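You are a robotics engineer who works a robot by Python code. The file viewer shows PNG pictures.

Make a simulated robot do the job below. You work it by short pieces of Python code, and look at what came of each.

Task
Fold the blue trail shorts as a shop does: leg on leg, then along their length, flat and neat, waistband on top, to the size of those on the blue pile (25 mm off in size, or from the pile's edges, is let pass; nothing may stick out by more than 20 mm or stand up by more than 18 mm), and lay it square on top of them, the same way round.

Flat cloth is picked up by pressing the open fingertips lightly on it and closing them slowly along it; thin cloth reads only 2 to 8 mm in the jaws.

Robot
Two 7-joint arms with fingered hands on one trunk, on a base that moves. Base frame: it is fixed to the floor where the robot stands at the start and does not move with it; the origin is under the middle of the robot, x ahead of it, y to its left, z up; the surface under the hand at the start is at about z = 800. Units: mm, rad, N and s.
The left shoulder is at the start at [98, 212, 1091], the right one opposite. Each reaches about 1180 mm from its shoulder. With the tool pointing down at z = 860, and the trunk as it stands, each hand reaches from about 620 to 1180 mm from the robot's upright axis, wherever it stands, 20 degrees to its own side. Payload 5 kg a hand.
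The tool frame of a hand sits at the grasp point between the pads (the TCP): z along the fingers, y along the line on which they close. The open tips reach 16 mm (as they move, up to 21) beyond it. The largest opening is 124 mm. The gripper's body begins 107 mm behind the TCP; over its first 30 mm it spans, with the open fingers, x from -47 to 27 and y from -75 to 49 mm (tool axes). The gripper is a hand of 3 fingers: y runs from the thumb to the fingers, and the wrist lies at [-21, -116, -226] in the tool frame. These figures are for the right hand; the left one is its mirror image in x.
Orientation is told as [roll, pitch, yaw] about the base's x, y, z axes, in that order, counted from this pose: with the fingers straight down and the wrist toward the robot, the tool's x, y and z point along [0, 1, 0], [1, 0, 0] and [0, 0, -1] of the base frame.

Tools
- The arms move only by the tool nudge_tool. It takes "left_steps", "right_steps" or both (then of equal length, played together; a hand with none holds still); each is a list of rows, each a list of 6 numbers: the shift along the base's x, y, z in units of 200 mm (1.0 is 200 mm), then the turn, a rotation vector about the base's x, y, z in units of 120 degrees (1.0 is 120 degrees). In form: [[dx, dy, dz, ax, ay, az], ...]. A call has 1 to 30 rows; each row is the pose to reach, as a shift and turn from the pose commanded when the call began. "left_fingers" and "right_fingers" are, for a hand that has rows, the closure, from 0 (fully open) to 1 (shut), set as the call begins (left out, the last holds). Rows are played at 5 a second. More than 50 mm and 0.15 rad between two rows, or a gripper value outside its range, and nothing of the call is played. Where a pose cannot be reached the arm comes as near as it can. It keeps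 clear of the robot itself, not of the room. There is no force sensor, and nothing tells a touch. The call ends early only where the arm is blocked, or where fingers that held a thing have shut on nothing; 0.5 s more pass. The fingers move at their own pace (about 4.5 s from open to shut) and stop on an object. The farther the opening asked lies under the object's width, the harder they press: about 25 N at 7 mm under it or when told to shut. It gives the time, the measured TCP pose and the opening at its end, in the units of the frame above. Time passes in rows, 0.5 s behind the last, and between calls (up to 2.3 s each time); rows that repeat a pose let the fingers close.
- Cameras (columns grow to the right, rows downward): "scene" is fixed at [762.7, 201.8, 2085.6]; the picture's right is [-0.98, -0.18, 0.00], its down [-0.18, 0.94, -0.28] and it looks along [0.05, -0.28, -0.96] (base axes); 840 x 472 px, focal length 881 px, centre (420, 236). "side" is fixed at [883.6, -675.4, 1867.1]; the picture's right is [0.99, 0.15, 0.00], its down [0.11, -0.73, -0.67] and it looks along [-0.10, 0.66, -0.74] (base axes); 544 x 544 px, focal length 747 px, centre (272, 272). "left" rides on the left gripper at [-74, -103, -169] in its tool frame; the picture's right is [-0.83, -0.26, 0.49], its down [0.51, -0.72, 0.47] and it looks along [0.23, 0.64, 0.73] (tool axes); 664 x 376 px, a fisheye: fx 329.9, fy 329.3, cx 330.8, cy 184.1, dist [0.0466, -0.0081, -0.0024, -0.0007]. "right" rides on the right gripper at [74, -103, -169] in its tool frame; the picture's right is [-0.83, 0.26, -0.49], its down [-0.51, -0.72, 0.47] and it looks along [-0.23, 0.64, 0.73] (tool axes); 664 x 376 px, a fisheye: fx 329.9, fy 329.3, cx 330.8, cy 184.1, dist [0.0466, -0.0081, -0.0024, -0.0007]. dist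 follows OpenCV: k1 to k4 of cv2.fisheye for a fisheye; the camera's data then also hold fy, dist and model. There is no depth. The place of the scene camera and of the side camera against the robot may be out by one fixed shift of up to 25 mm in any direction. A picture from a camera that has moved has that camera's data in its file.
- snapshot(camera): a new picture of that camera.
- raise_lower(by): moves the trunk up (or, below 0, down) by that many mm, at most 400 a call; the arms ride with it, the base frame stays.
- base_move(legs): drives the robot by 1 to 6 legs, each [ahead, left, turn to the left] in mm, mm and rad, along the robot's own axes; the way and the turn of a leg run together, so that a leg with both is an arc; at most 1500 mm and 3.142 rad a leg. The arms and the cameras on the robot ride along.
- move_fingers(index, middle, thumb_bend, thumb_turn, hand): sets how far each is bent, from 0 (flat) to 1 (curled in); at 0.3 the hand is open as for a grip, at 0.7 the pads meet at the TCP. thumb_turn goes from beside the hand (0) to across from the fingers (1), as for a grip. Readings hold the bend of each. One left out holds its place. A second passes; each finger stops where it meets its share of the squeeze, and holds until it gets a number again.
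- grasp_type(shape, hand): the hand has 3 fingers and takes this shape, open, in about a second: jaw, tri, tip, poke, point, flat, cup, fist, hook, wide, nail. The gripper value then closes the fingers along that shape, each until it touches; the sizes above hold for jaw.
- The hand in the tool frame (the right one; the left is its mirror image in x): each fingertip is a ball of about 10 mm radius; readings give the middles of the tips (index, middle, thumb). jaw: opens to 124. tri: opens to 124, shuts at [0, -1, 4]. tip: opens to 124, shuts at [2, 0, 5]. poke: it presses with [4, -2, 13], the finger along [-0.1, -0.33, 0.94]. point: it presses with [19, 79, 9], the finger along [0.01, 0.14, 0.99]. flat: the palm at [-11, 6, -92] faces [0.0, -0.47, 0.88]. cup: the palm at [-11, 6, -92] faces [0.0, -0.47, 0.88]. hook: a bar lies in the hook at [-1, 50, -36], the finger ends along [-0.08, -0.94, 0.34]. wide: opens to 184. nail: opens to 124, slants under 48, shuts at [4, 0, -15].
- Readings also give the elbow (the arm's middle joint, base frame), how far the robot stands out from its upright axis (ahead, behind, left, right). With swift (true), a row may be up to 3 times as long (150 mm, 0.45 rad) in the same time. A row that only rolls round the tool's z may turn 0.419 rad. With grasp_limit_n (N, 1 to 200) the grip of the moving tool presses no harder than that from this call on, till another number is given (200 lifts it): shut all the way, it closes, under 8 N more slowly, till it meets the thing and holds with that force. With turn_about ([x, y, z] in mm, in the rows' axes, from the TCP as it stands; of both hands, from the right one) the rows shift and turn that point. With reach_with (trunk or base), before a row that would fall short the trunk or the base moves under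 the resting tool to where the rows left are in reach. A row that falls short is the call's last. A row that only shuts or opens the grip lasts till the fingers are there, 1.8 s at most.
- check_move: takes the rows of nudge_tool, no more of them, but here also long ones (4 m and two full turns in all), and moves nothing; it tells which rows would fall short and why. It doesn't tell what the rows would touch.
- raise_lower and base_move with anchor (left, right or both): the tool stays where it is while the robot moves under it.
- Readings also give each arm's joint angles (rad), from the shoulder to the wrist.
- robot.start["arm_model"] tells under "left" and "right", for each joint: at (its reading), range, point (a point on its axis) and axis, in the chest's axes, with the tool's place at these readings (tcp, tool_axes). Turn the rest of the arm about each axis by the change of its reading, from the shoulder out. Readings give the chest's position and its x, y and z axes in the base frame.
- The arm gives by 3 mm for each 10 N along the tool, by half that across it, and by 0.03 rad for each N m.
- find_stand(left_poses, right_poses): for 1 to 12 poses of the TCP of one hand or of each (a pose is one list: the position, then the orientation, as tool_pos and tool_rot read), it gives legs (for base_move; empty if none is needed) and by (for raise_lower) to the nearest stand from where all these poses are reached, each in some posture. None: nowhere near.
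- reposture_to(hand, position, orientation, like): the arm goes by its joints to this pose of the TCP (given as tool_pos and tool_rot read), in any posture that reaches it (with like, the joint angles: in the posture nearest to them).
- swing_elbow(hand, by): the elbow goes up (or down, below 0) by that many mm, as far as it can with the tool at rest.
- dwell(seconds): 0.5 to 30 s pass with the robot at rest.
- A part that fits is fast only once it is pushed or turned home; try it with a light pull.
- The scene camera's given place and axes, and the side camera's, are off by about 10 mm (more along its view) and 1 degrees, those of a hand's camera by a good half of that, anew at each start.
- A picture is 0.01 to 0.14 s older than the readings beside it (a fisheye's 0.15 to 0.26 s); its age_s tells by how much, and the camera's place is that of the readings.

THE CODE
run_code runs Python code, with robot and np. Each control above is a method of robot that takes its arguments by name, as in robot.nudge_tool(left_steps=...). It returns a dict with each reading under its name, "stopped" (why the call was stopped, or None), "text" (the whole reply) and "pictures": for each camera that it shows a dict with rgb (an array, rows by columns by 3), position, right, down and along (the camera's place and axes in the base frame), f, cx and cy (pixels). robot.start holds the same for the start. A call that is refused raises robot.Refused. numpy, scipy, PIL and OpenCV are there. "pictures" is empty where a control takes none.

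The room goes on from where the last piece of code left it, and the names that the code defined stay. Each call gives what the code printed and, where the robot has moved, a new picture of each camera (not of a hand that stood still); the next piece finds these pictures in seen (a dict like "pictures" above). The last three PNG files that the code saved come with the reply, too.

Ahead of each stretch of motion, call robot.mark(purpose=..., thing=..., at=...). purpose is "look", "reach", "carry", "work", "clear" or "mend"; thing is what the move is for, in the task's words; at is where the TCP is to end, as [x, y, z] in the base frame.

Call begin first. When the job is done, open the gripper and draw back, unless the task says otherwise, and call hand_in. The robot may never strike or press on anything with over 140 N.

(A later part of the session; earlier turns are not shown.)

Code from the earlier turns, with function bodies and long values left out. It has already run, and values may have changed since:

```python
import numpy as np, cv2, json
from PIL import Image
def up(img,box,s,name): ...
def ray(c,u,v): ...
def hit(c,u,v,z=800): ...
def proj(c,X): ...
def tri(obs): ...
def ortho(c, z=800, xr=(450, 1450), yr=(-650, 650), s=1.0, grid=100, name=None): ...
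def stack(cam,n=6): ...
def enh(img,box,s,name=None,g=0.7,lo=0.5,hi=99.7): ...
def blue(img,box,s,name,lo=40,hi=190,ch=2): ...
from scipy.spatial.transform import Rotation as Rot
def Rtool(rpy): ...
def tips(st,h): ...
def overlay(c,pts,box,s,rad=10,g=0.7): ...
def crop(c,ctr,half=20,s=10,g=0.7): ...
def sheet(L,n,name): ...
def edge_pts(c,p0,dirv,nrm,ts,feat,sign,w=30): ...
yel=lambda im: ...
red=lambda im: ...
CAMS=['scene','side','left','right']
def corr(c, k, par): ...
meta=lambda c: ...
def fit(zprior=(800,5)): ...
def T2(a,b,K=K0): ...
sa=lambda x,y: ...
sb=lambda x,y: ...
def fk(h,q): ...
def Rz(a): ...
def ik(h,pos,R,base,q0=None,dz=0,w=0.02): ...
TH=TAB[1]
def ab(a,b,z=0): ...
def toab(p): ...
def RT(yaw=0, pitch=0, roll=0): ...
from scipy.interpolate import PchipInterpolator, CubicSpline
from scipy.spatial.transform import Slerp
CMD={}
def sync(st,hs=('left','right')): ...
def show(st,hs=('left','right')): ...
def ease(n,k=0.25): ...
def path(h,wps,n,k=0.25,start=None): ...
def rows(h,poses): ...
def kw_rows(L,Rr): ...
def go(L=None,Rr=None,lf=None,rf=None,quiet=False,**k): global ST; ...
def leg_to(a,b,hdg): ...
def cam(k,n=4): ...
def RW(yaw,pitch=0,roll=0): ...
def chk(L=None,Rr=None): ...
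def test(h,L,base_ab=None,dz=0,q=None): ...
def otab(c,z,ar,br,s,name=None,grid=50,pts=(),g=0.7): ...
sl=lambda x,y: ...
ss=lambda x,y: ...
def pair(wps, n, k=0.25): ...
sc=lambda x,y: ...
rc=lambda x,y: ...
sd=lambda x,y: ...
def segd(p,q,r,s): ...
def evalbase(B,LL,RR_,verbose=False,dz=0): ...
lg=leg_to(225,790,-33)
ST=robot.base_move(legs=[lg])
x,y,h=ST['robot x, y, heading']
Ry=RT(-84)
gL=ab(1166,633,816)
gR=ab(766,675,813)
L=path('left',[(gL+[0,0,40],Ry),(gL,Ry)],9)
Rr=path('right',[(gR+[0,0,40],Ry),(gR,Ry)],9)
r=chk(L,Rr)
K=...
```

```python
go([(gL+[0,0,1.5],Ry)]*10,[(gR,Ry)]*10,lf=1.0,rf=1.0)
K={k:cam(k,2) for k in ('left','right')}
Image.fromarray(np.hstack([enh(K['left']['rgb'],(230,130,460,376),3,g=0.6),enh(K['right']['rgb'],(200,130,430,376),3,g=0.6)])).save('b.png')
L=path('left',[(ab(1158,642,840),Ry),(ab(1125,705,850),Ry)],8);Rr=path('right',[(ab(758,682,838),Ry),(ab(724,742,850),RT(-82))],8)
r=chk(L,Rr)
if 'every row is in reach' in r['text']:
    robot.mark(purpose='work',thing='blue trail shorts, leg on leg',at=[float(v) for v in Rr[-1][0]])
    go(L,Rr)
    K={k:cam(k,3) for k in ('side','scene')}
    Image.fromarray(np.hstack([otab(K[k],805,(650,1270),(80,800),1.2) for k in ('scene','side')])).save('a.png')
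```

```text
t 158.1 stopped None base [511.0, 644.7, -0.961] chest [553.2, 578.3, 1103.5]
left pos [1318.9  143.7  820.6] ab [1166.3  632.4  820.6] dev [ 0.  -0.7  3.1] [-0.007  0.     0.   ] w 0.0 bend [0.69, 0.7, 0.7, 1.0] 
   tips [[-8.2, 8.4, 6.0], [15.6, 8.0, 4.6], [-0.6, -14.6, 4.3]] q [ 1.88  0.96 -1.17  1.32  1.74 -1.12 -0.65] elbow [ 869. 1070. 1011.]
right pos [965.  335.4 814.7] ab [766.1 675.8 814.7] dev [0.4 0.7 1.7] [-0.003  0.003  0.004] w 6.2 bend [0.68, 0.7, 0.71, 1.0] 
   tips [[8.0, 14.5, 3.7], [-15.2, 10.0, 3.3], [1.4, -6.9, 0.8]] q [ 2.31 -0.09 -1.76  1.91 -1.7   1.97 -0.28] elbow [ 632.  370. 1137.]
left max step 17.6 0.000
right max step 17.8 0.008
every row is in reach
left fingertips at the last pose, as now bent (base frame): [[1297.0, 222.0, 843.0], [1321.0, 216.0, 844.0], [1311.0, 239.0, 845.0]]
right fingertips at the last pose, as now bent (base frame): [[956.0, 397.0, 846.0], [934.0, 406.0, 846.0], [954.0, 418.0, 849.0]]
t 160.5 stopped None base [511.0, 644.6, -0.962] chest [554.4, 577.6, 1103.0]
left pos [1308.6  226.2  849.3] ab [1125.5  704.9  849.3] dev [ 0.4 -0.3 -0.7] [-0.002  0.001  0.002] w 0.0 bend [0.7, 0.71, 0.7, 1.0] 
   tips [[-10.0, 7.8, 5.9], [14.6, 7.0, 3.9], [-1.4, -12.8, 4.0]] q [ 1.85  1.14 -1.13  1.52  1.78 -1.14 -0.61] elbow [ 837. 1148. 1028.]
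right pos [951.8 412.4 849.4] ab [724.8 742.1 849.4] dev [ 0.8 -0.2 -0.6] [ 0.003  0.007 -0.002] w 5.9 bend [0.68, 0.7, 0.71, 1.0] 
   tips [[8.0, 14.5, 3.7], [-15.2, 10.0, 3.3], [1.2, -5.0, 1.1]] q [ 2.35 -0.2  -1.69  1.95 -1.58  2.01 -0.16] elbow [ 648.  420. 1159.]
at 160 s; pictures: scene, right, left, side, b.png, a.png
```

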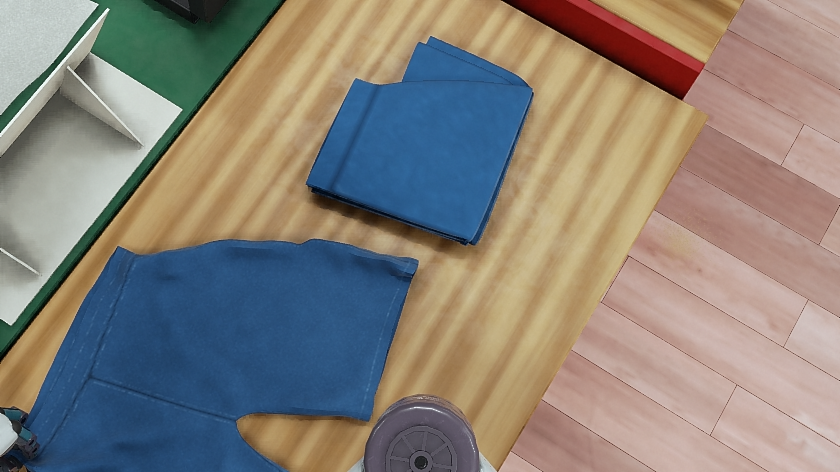

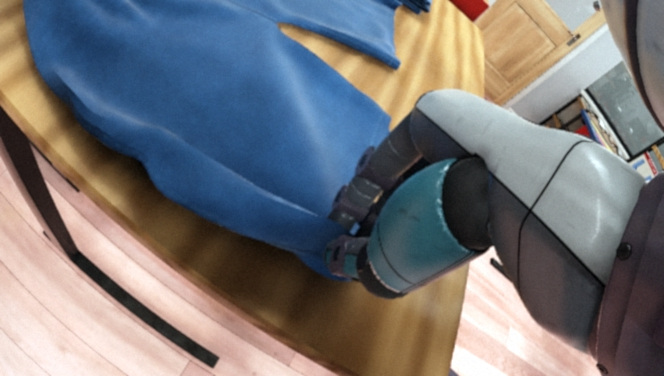

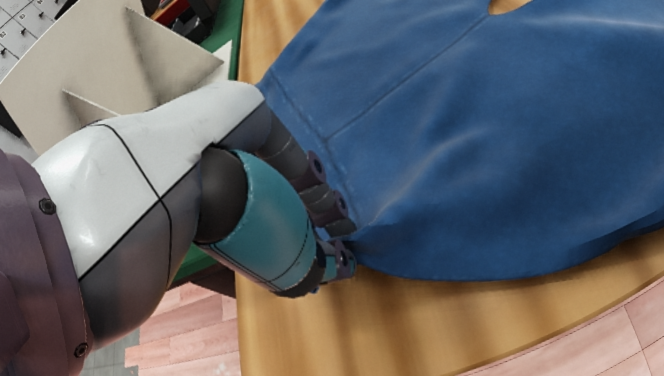

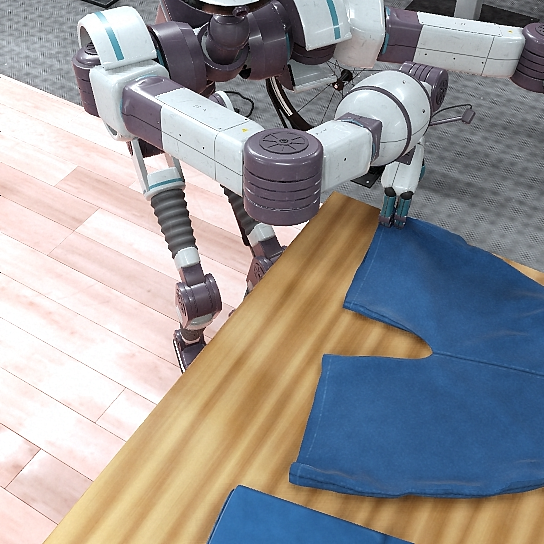

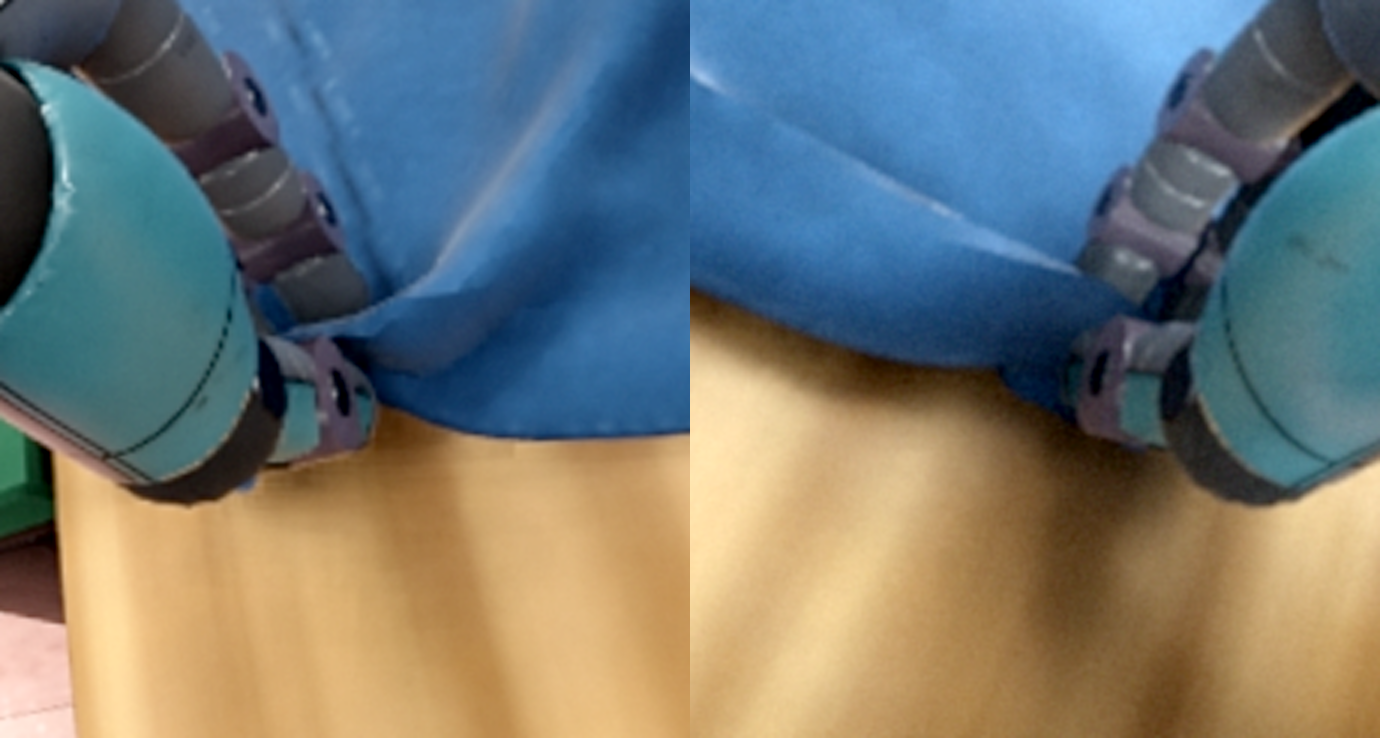

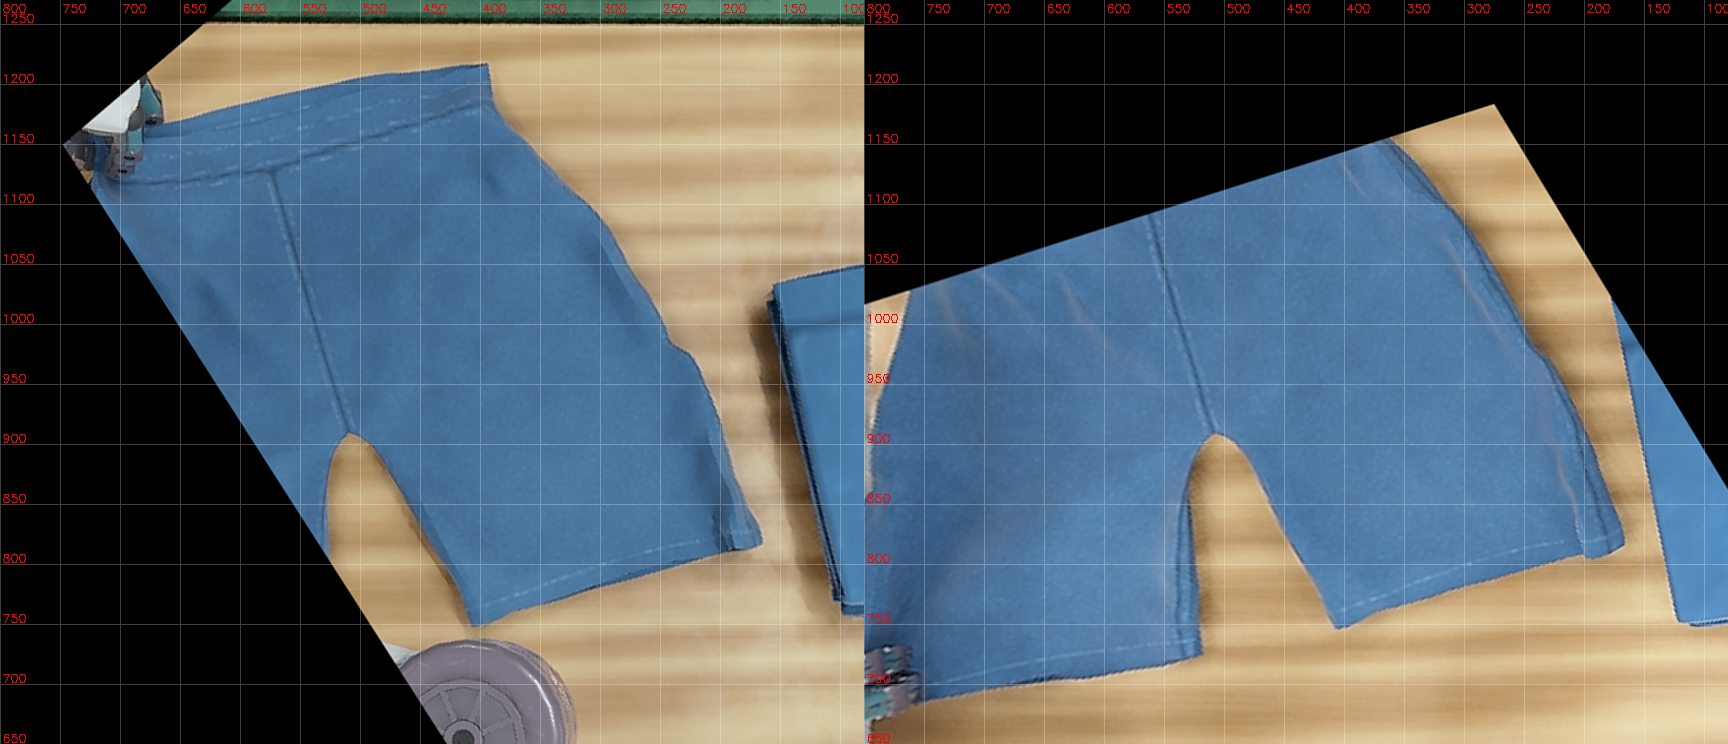

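```python
Tj=np.array([1127,573.]);cr=np.array([910,510.]);dv=(cr-Tj)/np.linalg.norm(cr-Tj);nv=np.array([dv[1],-dv[0]]);print(dv,nv)
def G(al,lat,z): p=Tj+al*dv+lat*nv;return ab(p[0],p[1],z)
def invG(p): q=toab(p)[:2]-Tj;return np.round([q@dv,q@nv,p[2]],1)
print(invG(CMD['left'][0]),invG(CMD['right'][0]))
angs=np.radians([45,90,130,160])
WL=[(G(al,rl*np.cos(t),818+rl*np.sin(t)),RT(y)) for t,rl,al,y in zip(angs,[130,130,135,138],[-27,-20,-16,-16],[-80,-72,-65,-61])]+[(G(-16,-138,842),RT(-60))]
WR=[(G(al,rl*np.cos(t),818+rl*np.sin(t)),RT(y)) for t,rl,al,y in zip(angs,[255,242,243,246],[352,364,370,372],[-78,-70,-64,-60])]+[(G(372,-246,848),RT(-58))]
def path2(WL,WR,n,k=0.25):
    P0=[[CMD[h][0]]+[w[0] for w in W] for h,W in (('left',WL),('right',WR))]
    Q0=[[CMD[h][1]]+[w[1] for w in W] for h,W in (('left',WL),('right',WR))]
    dd=[max(max(np.linalg.norm(p[i+1]-p[i]) for p in P0),330*max(Rot.from_matrix(q[i+1]@q[i].T).magnitude() for q in Q0),1e-3) for i in range(len(WL))]
    u=np.concatenate([[0],np.cumsum(dd)]);u/=u[-1];s=np.clip(ease(n,k),0,1)
    return [list(zip(PchipInterpolator(u,np.array(p))(s),Slerp(u,Rot.from_matrix(np.array(q)))(s).as_matrix())) for p,q in zip(P0,Q0)]
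L,Rr=path2(WL,WR,26)
print([round(float(np.linalg.norm(a[0]-b[0]))) for a,b in zip(L,Rr)])
r=chk(L,Rr)
if 'every row is in reach' in r['text']:
    robot.mark(purpose='work',thing='blue trail shorts, leg on leg',at=[float(v) for v in Rr[-1][0]])
    go(L,Rr)
    K={k:cam(k,3) for k in CAMS}
    Image.fromarray(np.hstack([otab(K[k],812,(680,1270),(120,680),1.5) for k in ('scene','side')])).save('a.png')
```

```text
[-0.96  -0.279] [-0.279  0.96 ]
[-34.9 127.3 850. ] [339.9 274.7 850. ]
[402, 402, 401, 400, 400, 399, 399, 399, 399, 398, 399, 399, 400, 400, 400, 400, 400, 401, 402, 402, 403, 403, 403, 403, 403, 403]
left max step 21.5 0.026
right max step 38.2 0.026
every row is in reach
left fingertips at the last pose, as now bent (base frame): [[1253.0, -44.0, 835.0], [1278.0, -40.0, 837.0], [1259.0, -22.0, 837.0]]
right fingertips at the last pose, as now bent (base frame): [[875.0, -114.0, 844.0], [852.0, -115.0, 844.0], [865.0, -96.0, 847.0]]
t 166.1 stopped None base [511.0, 644.7, -0.961] chest [553.9, 577.8, 1102.6]
left pos [1261.9  -34.8  841.6] ab [1181.1  445.6  841.6] dev [ 0.5  0.5 -0.4] [-0.002  0.003 -0.004] w 0.0 bend [0.7, 0.71, 0.7, 1.0] 
   tips [[-10.0, 7.8, 5.9], [14.8, 6.1, 5.2], [-0.6, -12.5, 3.8]] q [ 2.    0.66 -1.26  1.18  1.35 -1.03  0.01] elbow [ 898.  925. 1024.]
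right pos [ 864.7 -101.1  847.3] ab [838.6 233.8 847.3] dev [ 0.5  0.6 -0.7] [ 0.    -0.002  0.003] w 5.9 bend [0.68, 0.7, 0.71, 1.0] 
   tips [[8.0, 14.5, 3.7], [-15.2, 10.0, 3.3], [1.2, -5.0, 1.1]] q [ 2.41  0.67 -1.88  1.84 -2.11  1.4  -1.44] elbow [ 374.  120. 1163.]
at 166 s; pictures: scene, right, left, side, a.png
```

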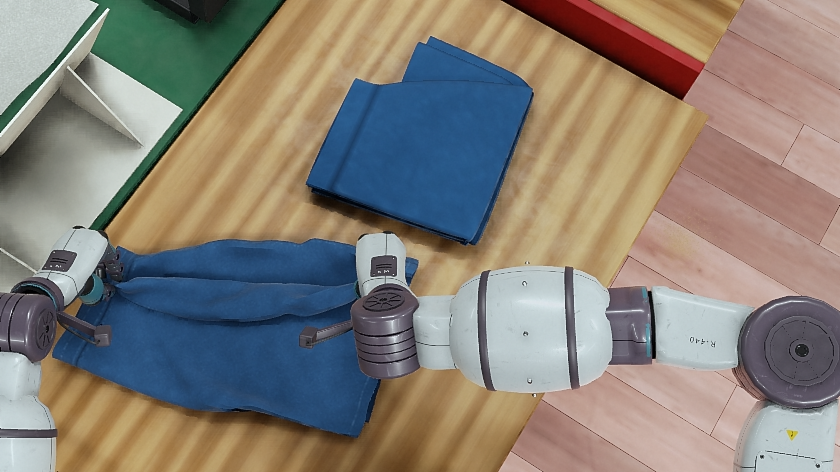

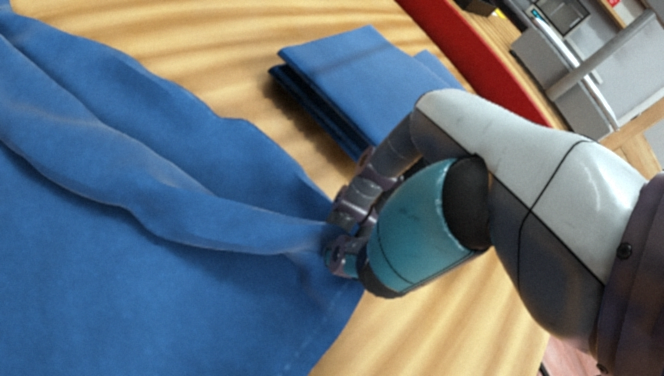

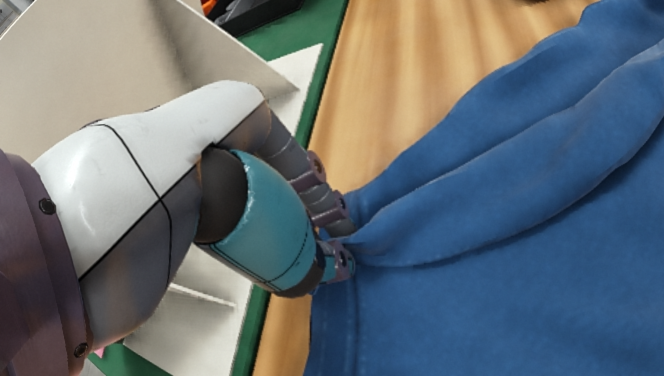

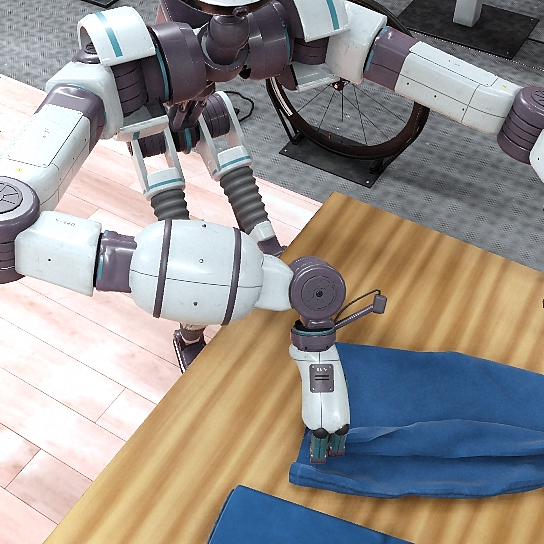

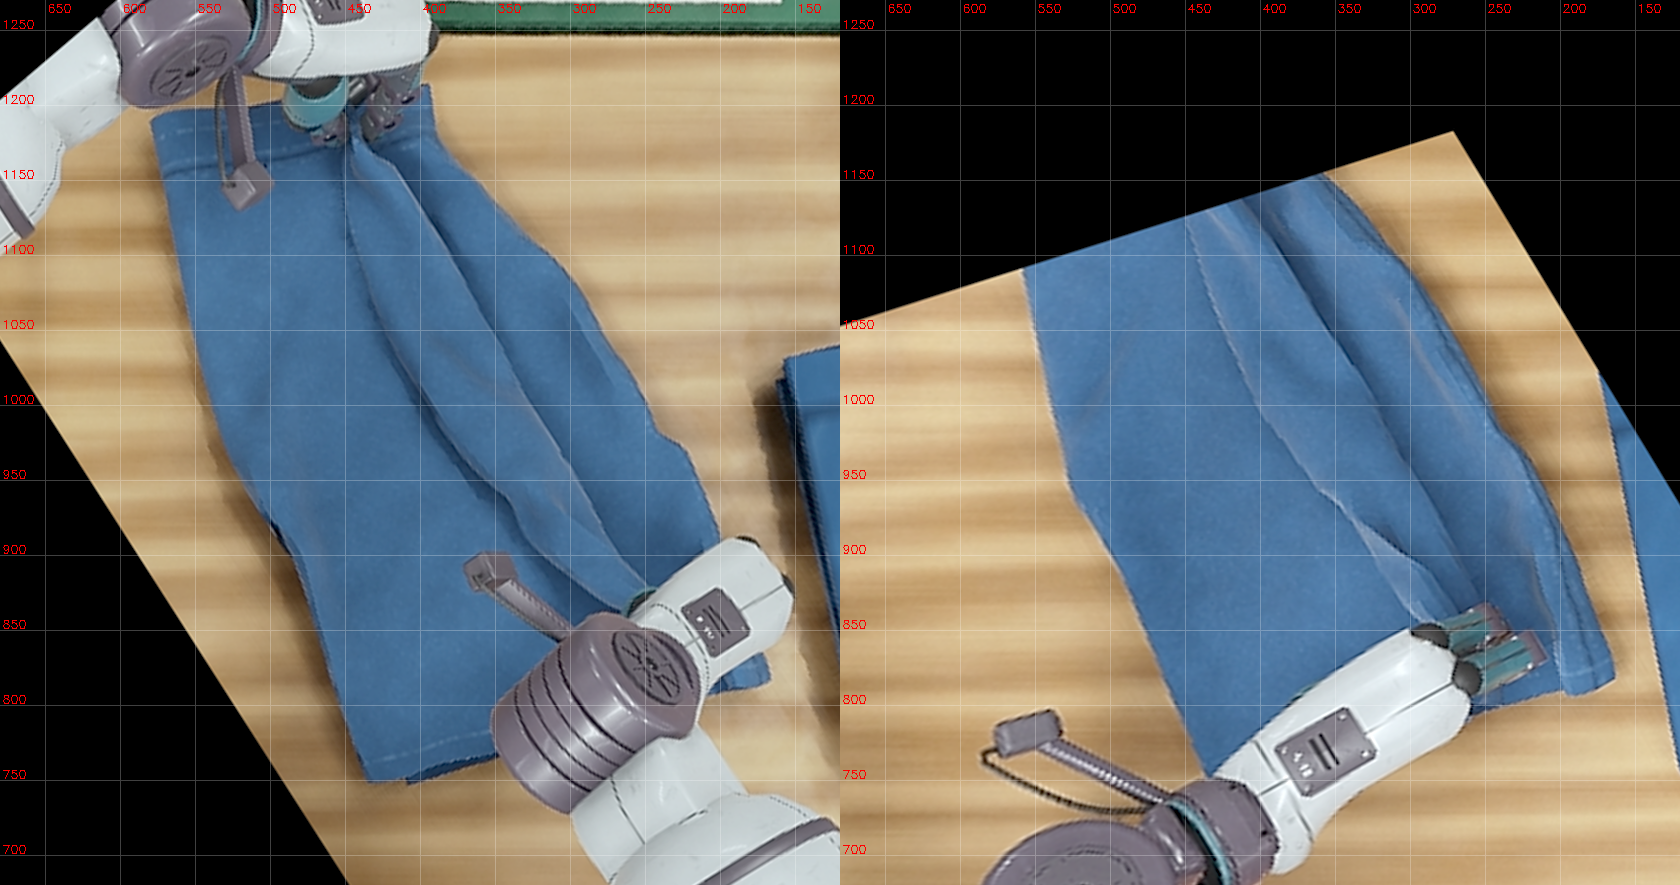

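```python
L,Rr=path2([(G(-14,-138,837),RT(-60))],[(G(368,-268,840),RT(-58))],5)
print(np.linalg.norm(L[-1][0]-Rr[-1][0]))
go(L,Rr,quiet=True)
robot.mark(purpose='clear',thing='left side seam of the blue trail shorts',at=[float(v) for v in ab(930,400,920)])
L,Rr=path2([(G(-14,-138,890),RT(-60)),(ab(1130,640,960),RT(-45))],[(G(366,-268,890),RT(-58)),(ab(915,395,920),RT(-58,-22))],12)
L=[CMD['left']]*6+L;Rr=[CMD['right']]*6+Rr
r=chk(L,Rr)
go(L,Rr,lf=0.66,rf=0.62)
K={k:cam(k,3) for k in CAMS}
Image.fromarray(np.hstack([otab(K[k],815,(680,1270),(120,620),1.25) for k in ('scene','side','left')])).save('a.png')
```

```text
403.52571169629346
left max step 38.6 0.035
right max step 36.0 0.052
every row is in reach
left fingertips at the last pose, as now bent (base frame): [[1283.0, 153.0, 953.0], [1305.0, 164.0, 954.0], [1284.0, 177.0, 955.0]]
right fingertips at the last pose, as now bent (base frame): [[1007.0, 6.0, 921.0], [984.0, 5.0, 920.0], [997.0, 24.0, 917.0]]
t 172.6 stopped None base [511.0, 644.7, -0.962] chest [554.3, 577.6, 1101.5]
left pos [1288.8  164.8  959.5] ab [1130.4  640.5  959.5] dev [ 0.6  0.3 -0.5] [-0.001  0.002  0.001] w 40.6 bend [0.56, 0.57, 0.57, 1.0] 
   tips [[-9.4, 30.4, 4.8], [15.6, 30.6, 5.7], [0.3, -32.5, 3.5]] q [ 2.09  1.08 -1.22  1.67  1.31 -1.22  0.38] elbow [ 858. 1114. 1074.]
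right pos [996.7  19.8 919.4] ab [915.  395.7 919.4] dev [ 0.3  0.7 -0.6] [-0.004  0.002 -0.001] w 47.3 bend [0.55, 0.55, 0.54, 1.0] 
   tips [[8.3, 32.8, 4.6], [-15.0, 33.0, 5.5], [-0.5, -34.6, 3.5]] q [ 2.48  0.29 -1.89  1.88 -2.31  1.73 -1.12] elbow [ 518.  225. 1208.]
at 173 s; pictures: scene, right, left, side, a.png
```

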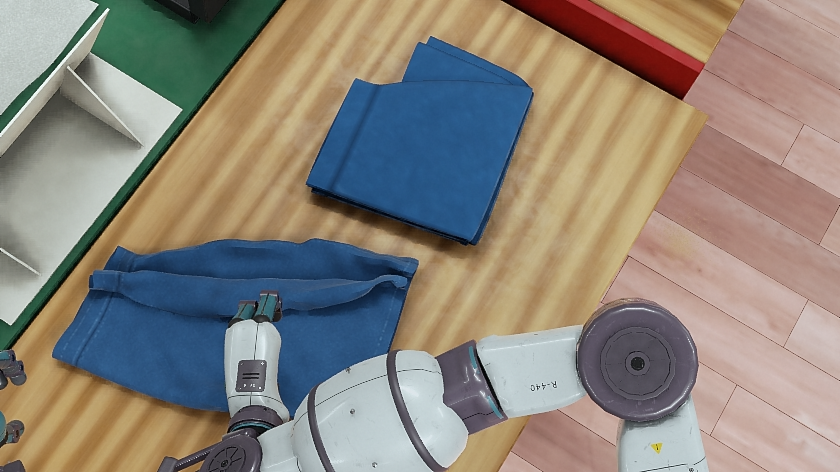

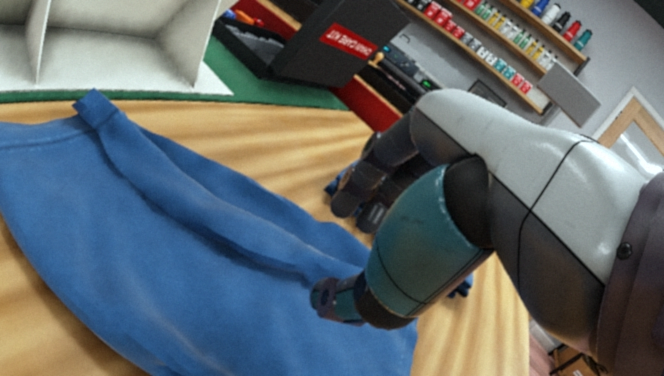

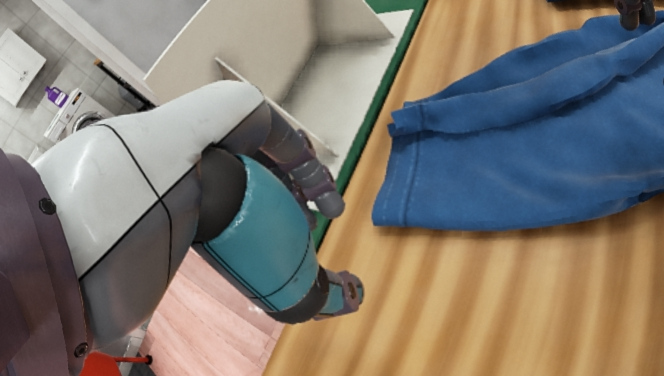

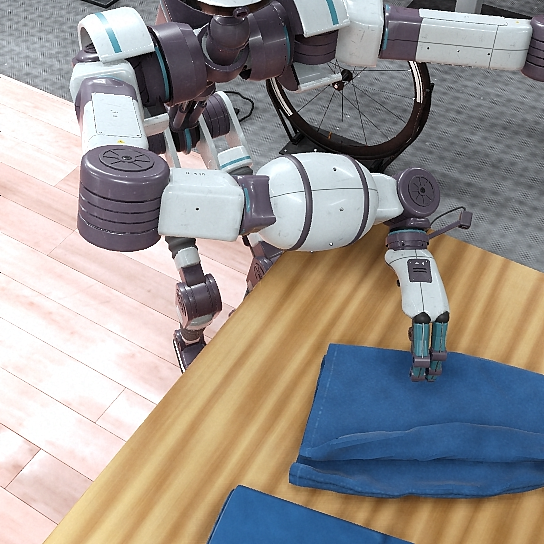

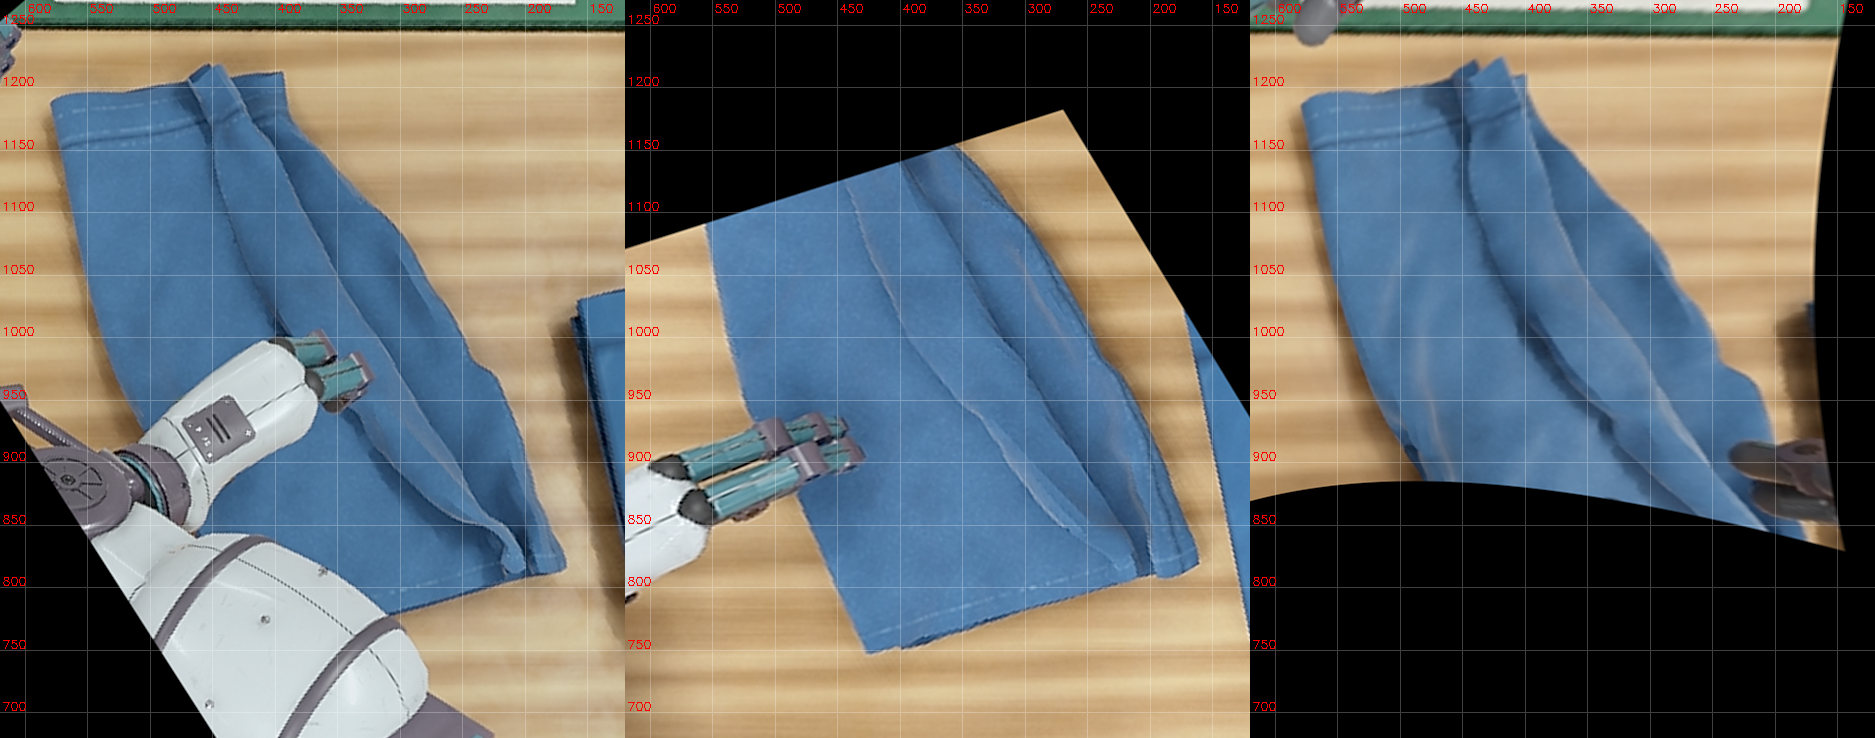

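```python
Rs=RT(-56,-25,0);off=Rs@np.array([0,-34.6,3.5])
e=np.array([990,384.]);u=np.array([0.56,-0.83])
tw=[(-42,860),(-28,821),(30,820),(75,831),(125,836),(140,880)]
pts=[ab(*(e+u*s),z)-off for s,z in tw]
Rr=path('right',[(p,Rs) for p in pts[:2]],7)
Rr2=path('right',[(p,Rs) for p in pts[2:]],12,start=Rr[-1])
r=chk(None,Rr+Rr2)
if 'every row is in reach' in r['text']:
    robot.mark(purpose='work',thing='side edge of the blue trail shorts, smoothed out',at=[float(v) for v in Rr2[-1][0]])
    go(None,Rr+Rr2)
    K={k:cam(k,3) for k in CAMS}
    Image.fromarray(np.hstack([otab(K[k],815,(680,1270),(120,620),1.25) for k in ('scene','side','left')])).save('a.png')
```

```text
right max step 24.0 0.018
every row is in reach
right fingertips at the last pose, as now bent (base frame): [[1111.0, -216.0, 907.0], [1089.0, -220.0, 907.0], [1091.0, -157.0, 880.0]]
t 176.8 stopped None base [511.0, 644.7, -0.961] chest [554.3, 577.6, 1101.5]
right pos [1097.1 -185.8  897.3] ab [1085.8  243.4  897.3] dev [ 0.8  0.1 -0.5] [ 0.002 -0.002 -0.003] w 46.2 bend [0.55, 0.55, 0.56, 1.0] 
   tips [[8.3, 32.8, 4.6], [-15.0, 33.0, 5.5], [-0.4, -34.9, 3.5]] q [ 2.38  0.2  -1.96  1.28 -2.42  1.31 -1.39] elbow [ 554.  249. 1163.]
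at 177 s; pictures: scene, right, side, a.png
```

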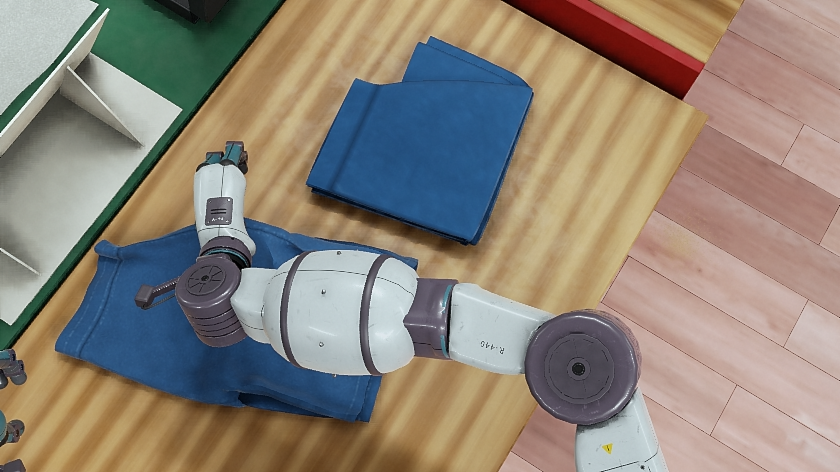

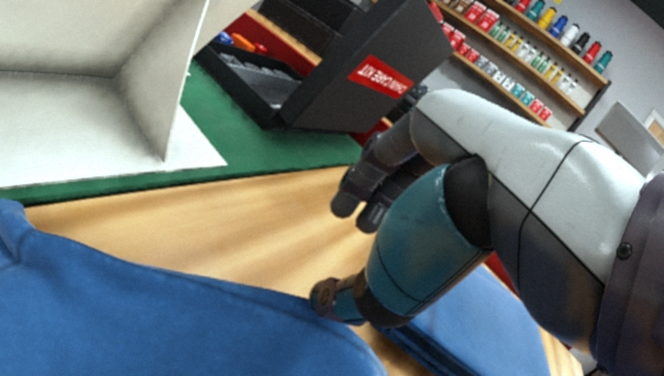

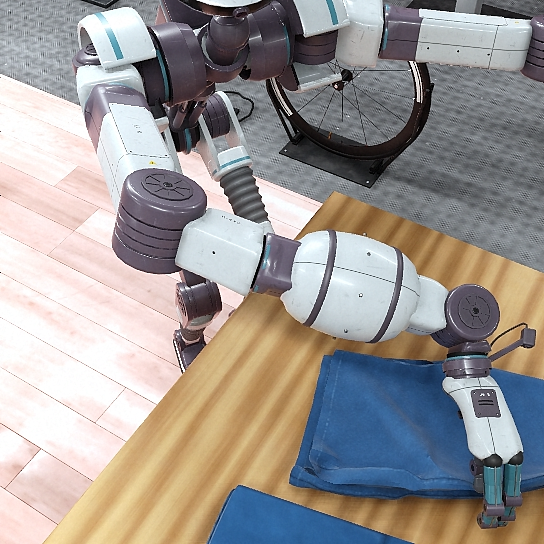

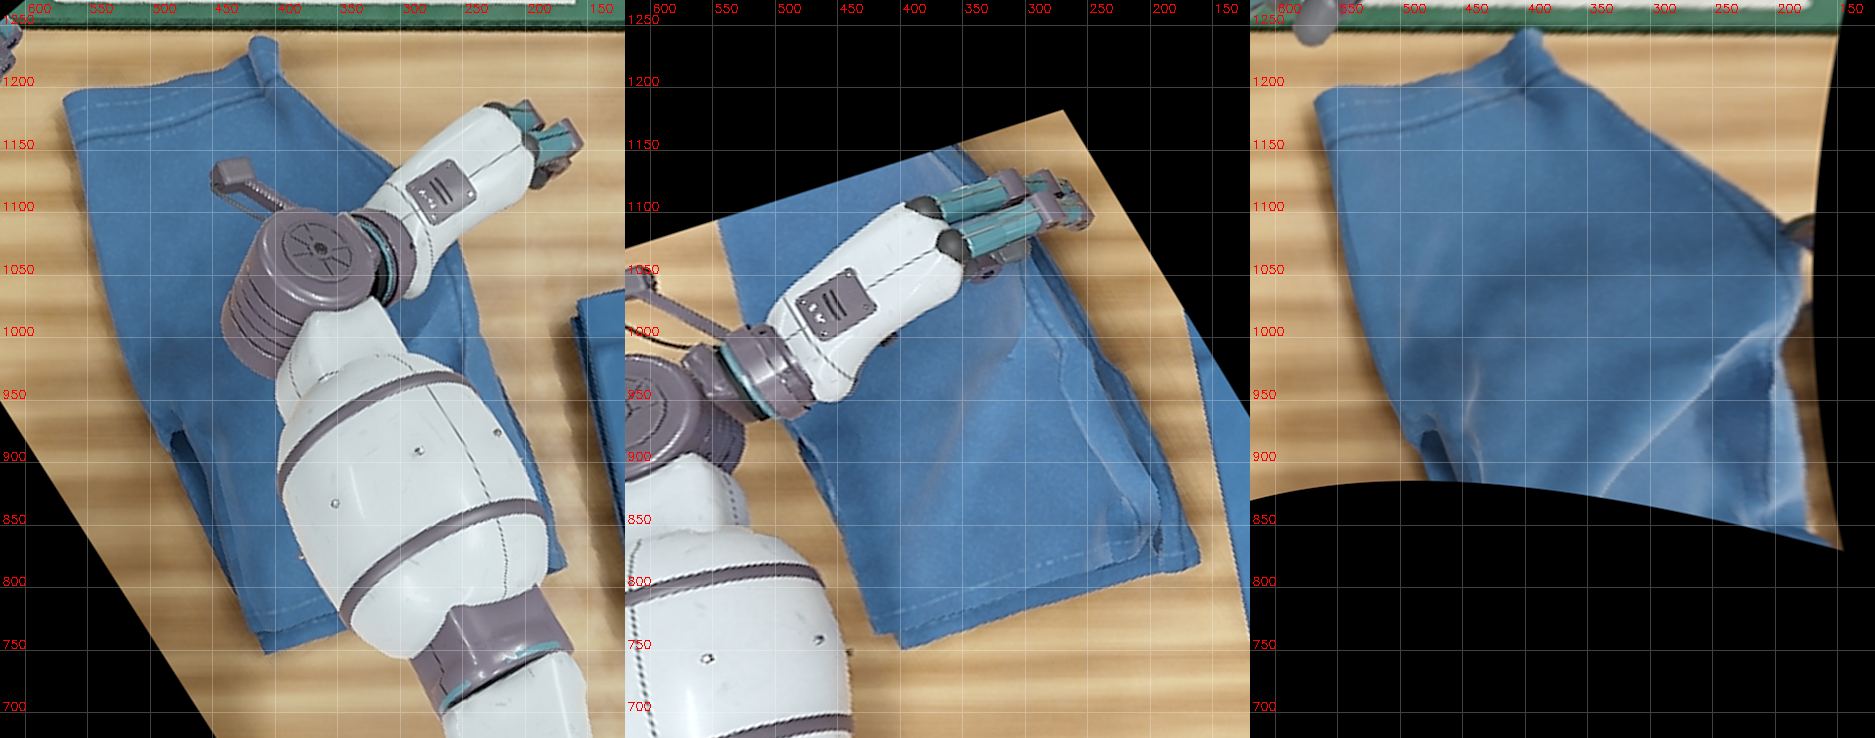

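```python
K={k:cam(k,6) for k in CAMS}
enh(K['right']['rgb'],(150,200,450,376),4,'a.png',g=0.55);
enh(K['side']['rgb'],(400,400,544,544),7,'b.png',g=0.55);
enh(K['left']['rgb'],(370,0,664,240),4,'c.png',g=0.55);
print([toab(t) for t in tips(ST,'right')])
```

```text
[array([1110.3,  221.7,  907. ]), array([1091.2,  208.3,  906.2]), array([1068.7,  268.3,  879.4])]
at 177 s; pictures: a.png, b.png, c.png
```

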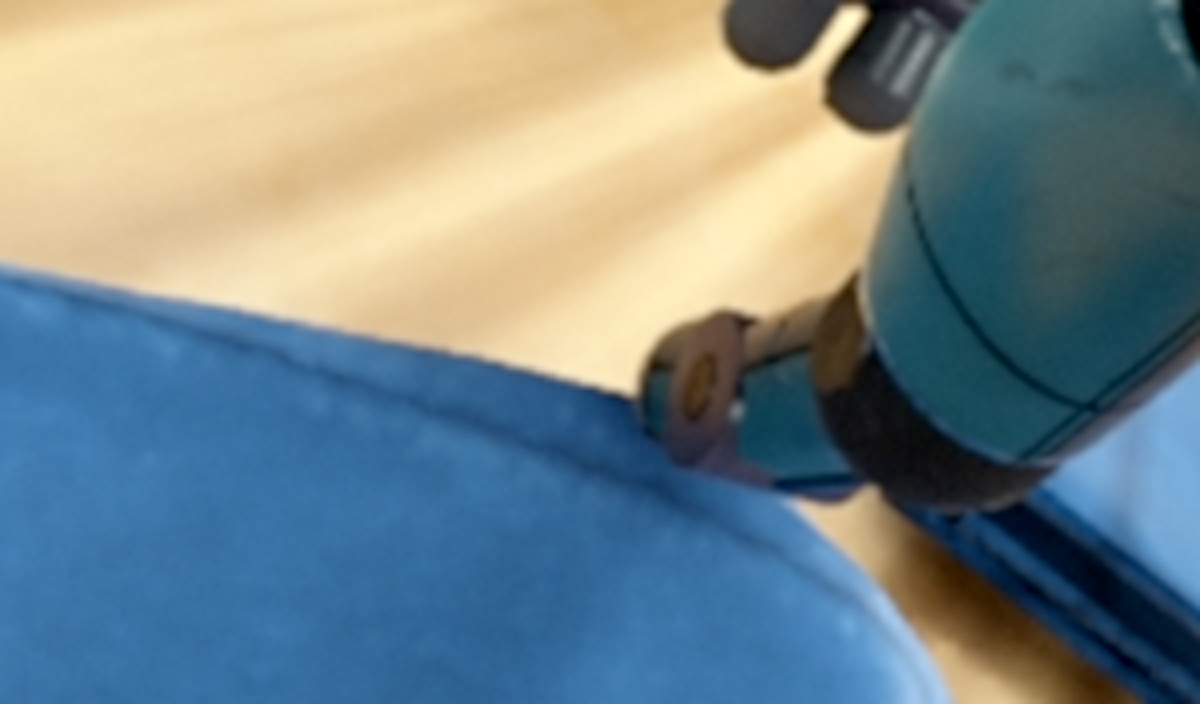

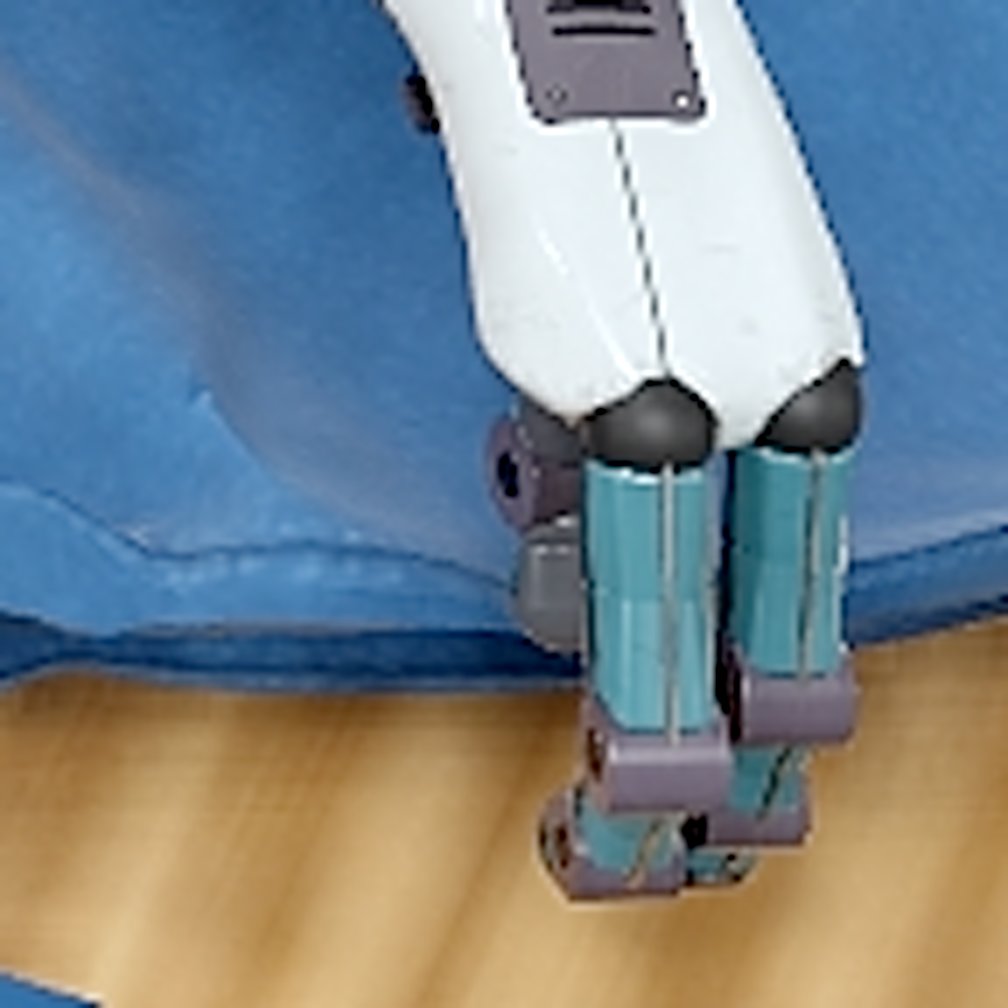

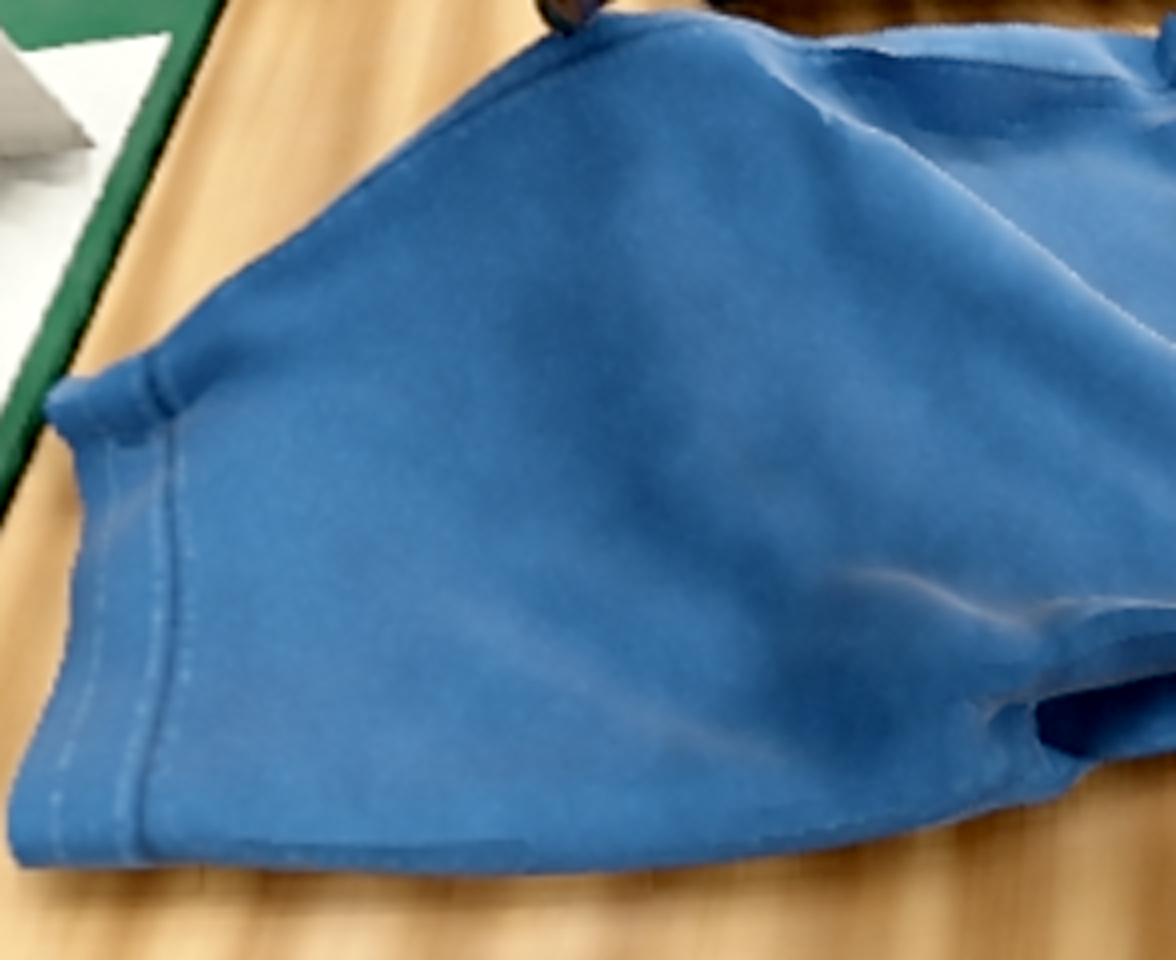

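```python
def thumb_pose(p,R,y=-38): return (ab(*p)-R@np.array([0,y,3.5]),R)
W=[thumb_pose((1068,268,845),RT(-56,-15)),thumb_pose((1075,256,838),RT(-56,5)),thumb_pose((1088,238,850),RT(-56,10),-42),thumb_pose((1090,236,885),RT(-56,10),-42)]
Rr=path('right',W,12)
r=chk(None,Rr)
print([toab(w[0]+w[1]@np.array([0,42,5])) for w in W])
if 'every row is in reach' in r['text']:
    robot.mark(purpose='clear',thing='side edge of the blue trail shorts',at=[float(v) for v in Rr[-1][0]])
    go(None,Rr,rf=0.52)
    K={k:cam(k,3) for k in CAMS}
    Image.fromarray(np.hstack([otab(K[k],815,(680,1270),(120,620),1.25) for k in ('scene','side','left')])).save('a.png')
```

```text
right max step 23.9 0.077
every row is in reach
right fingertips at the last pose, as now bent (base frame): [[1122.0, -265.0, 870.0], [1099.0, -269.0, 870.0], [1100.0, -201.0, 883.0]]
[array([1111.4,  203.6,  864.3]), array([1119.5,  190. ,  829.5]), array([1134.1,  169.6,  833.9]), array([1136.1,  167.6,  868.9])]
t 179.8 stopped None base [511.0, 644.7, -0.961] chest [554.5, 577.5, 1101.5]
right pos [1107.5 -235.7  881.1] ab [1114.3  201.2  881.1] dev [ 0.8 -0.3 -0.1] [-0.005 -0.003  0.002] w 59.4 bend [0.51, 0.51, 0.51, 1.0] 
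   tips [[8.6, 38.5, 4.9], [-15.6, 39.6, 4.7], [-0.4, -41.1, 4.0]] q [ 2.26 -0.02 -1.7   0.44 -1.8   1.27 -2.22] elbow [ 618.  337. 1116.]
at 180 s; pictures: scene, right, side, a.png
```

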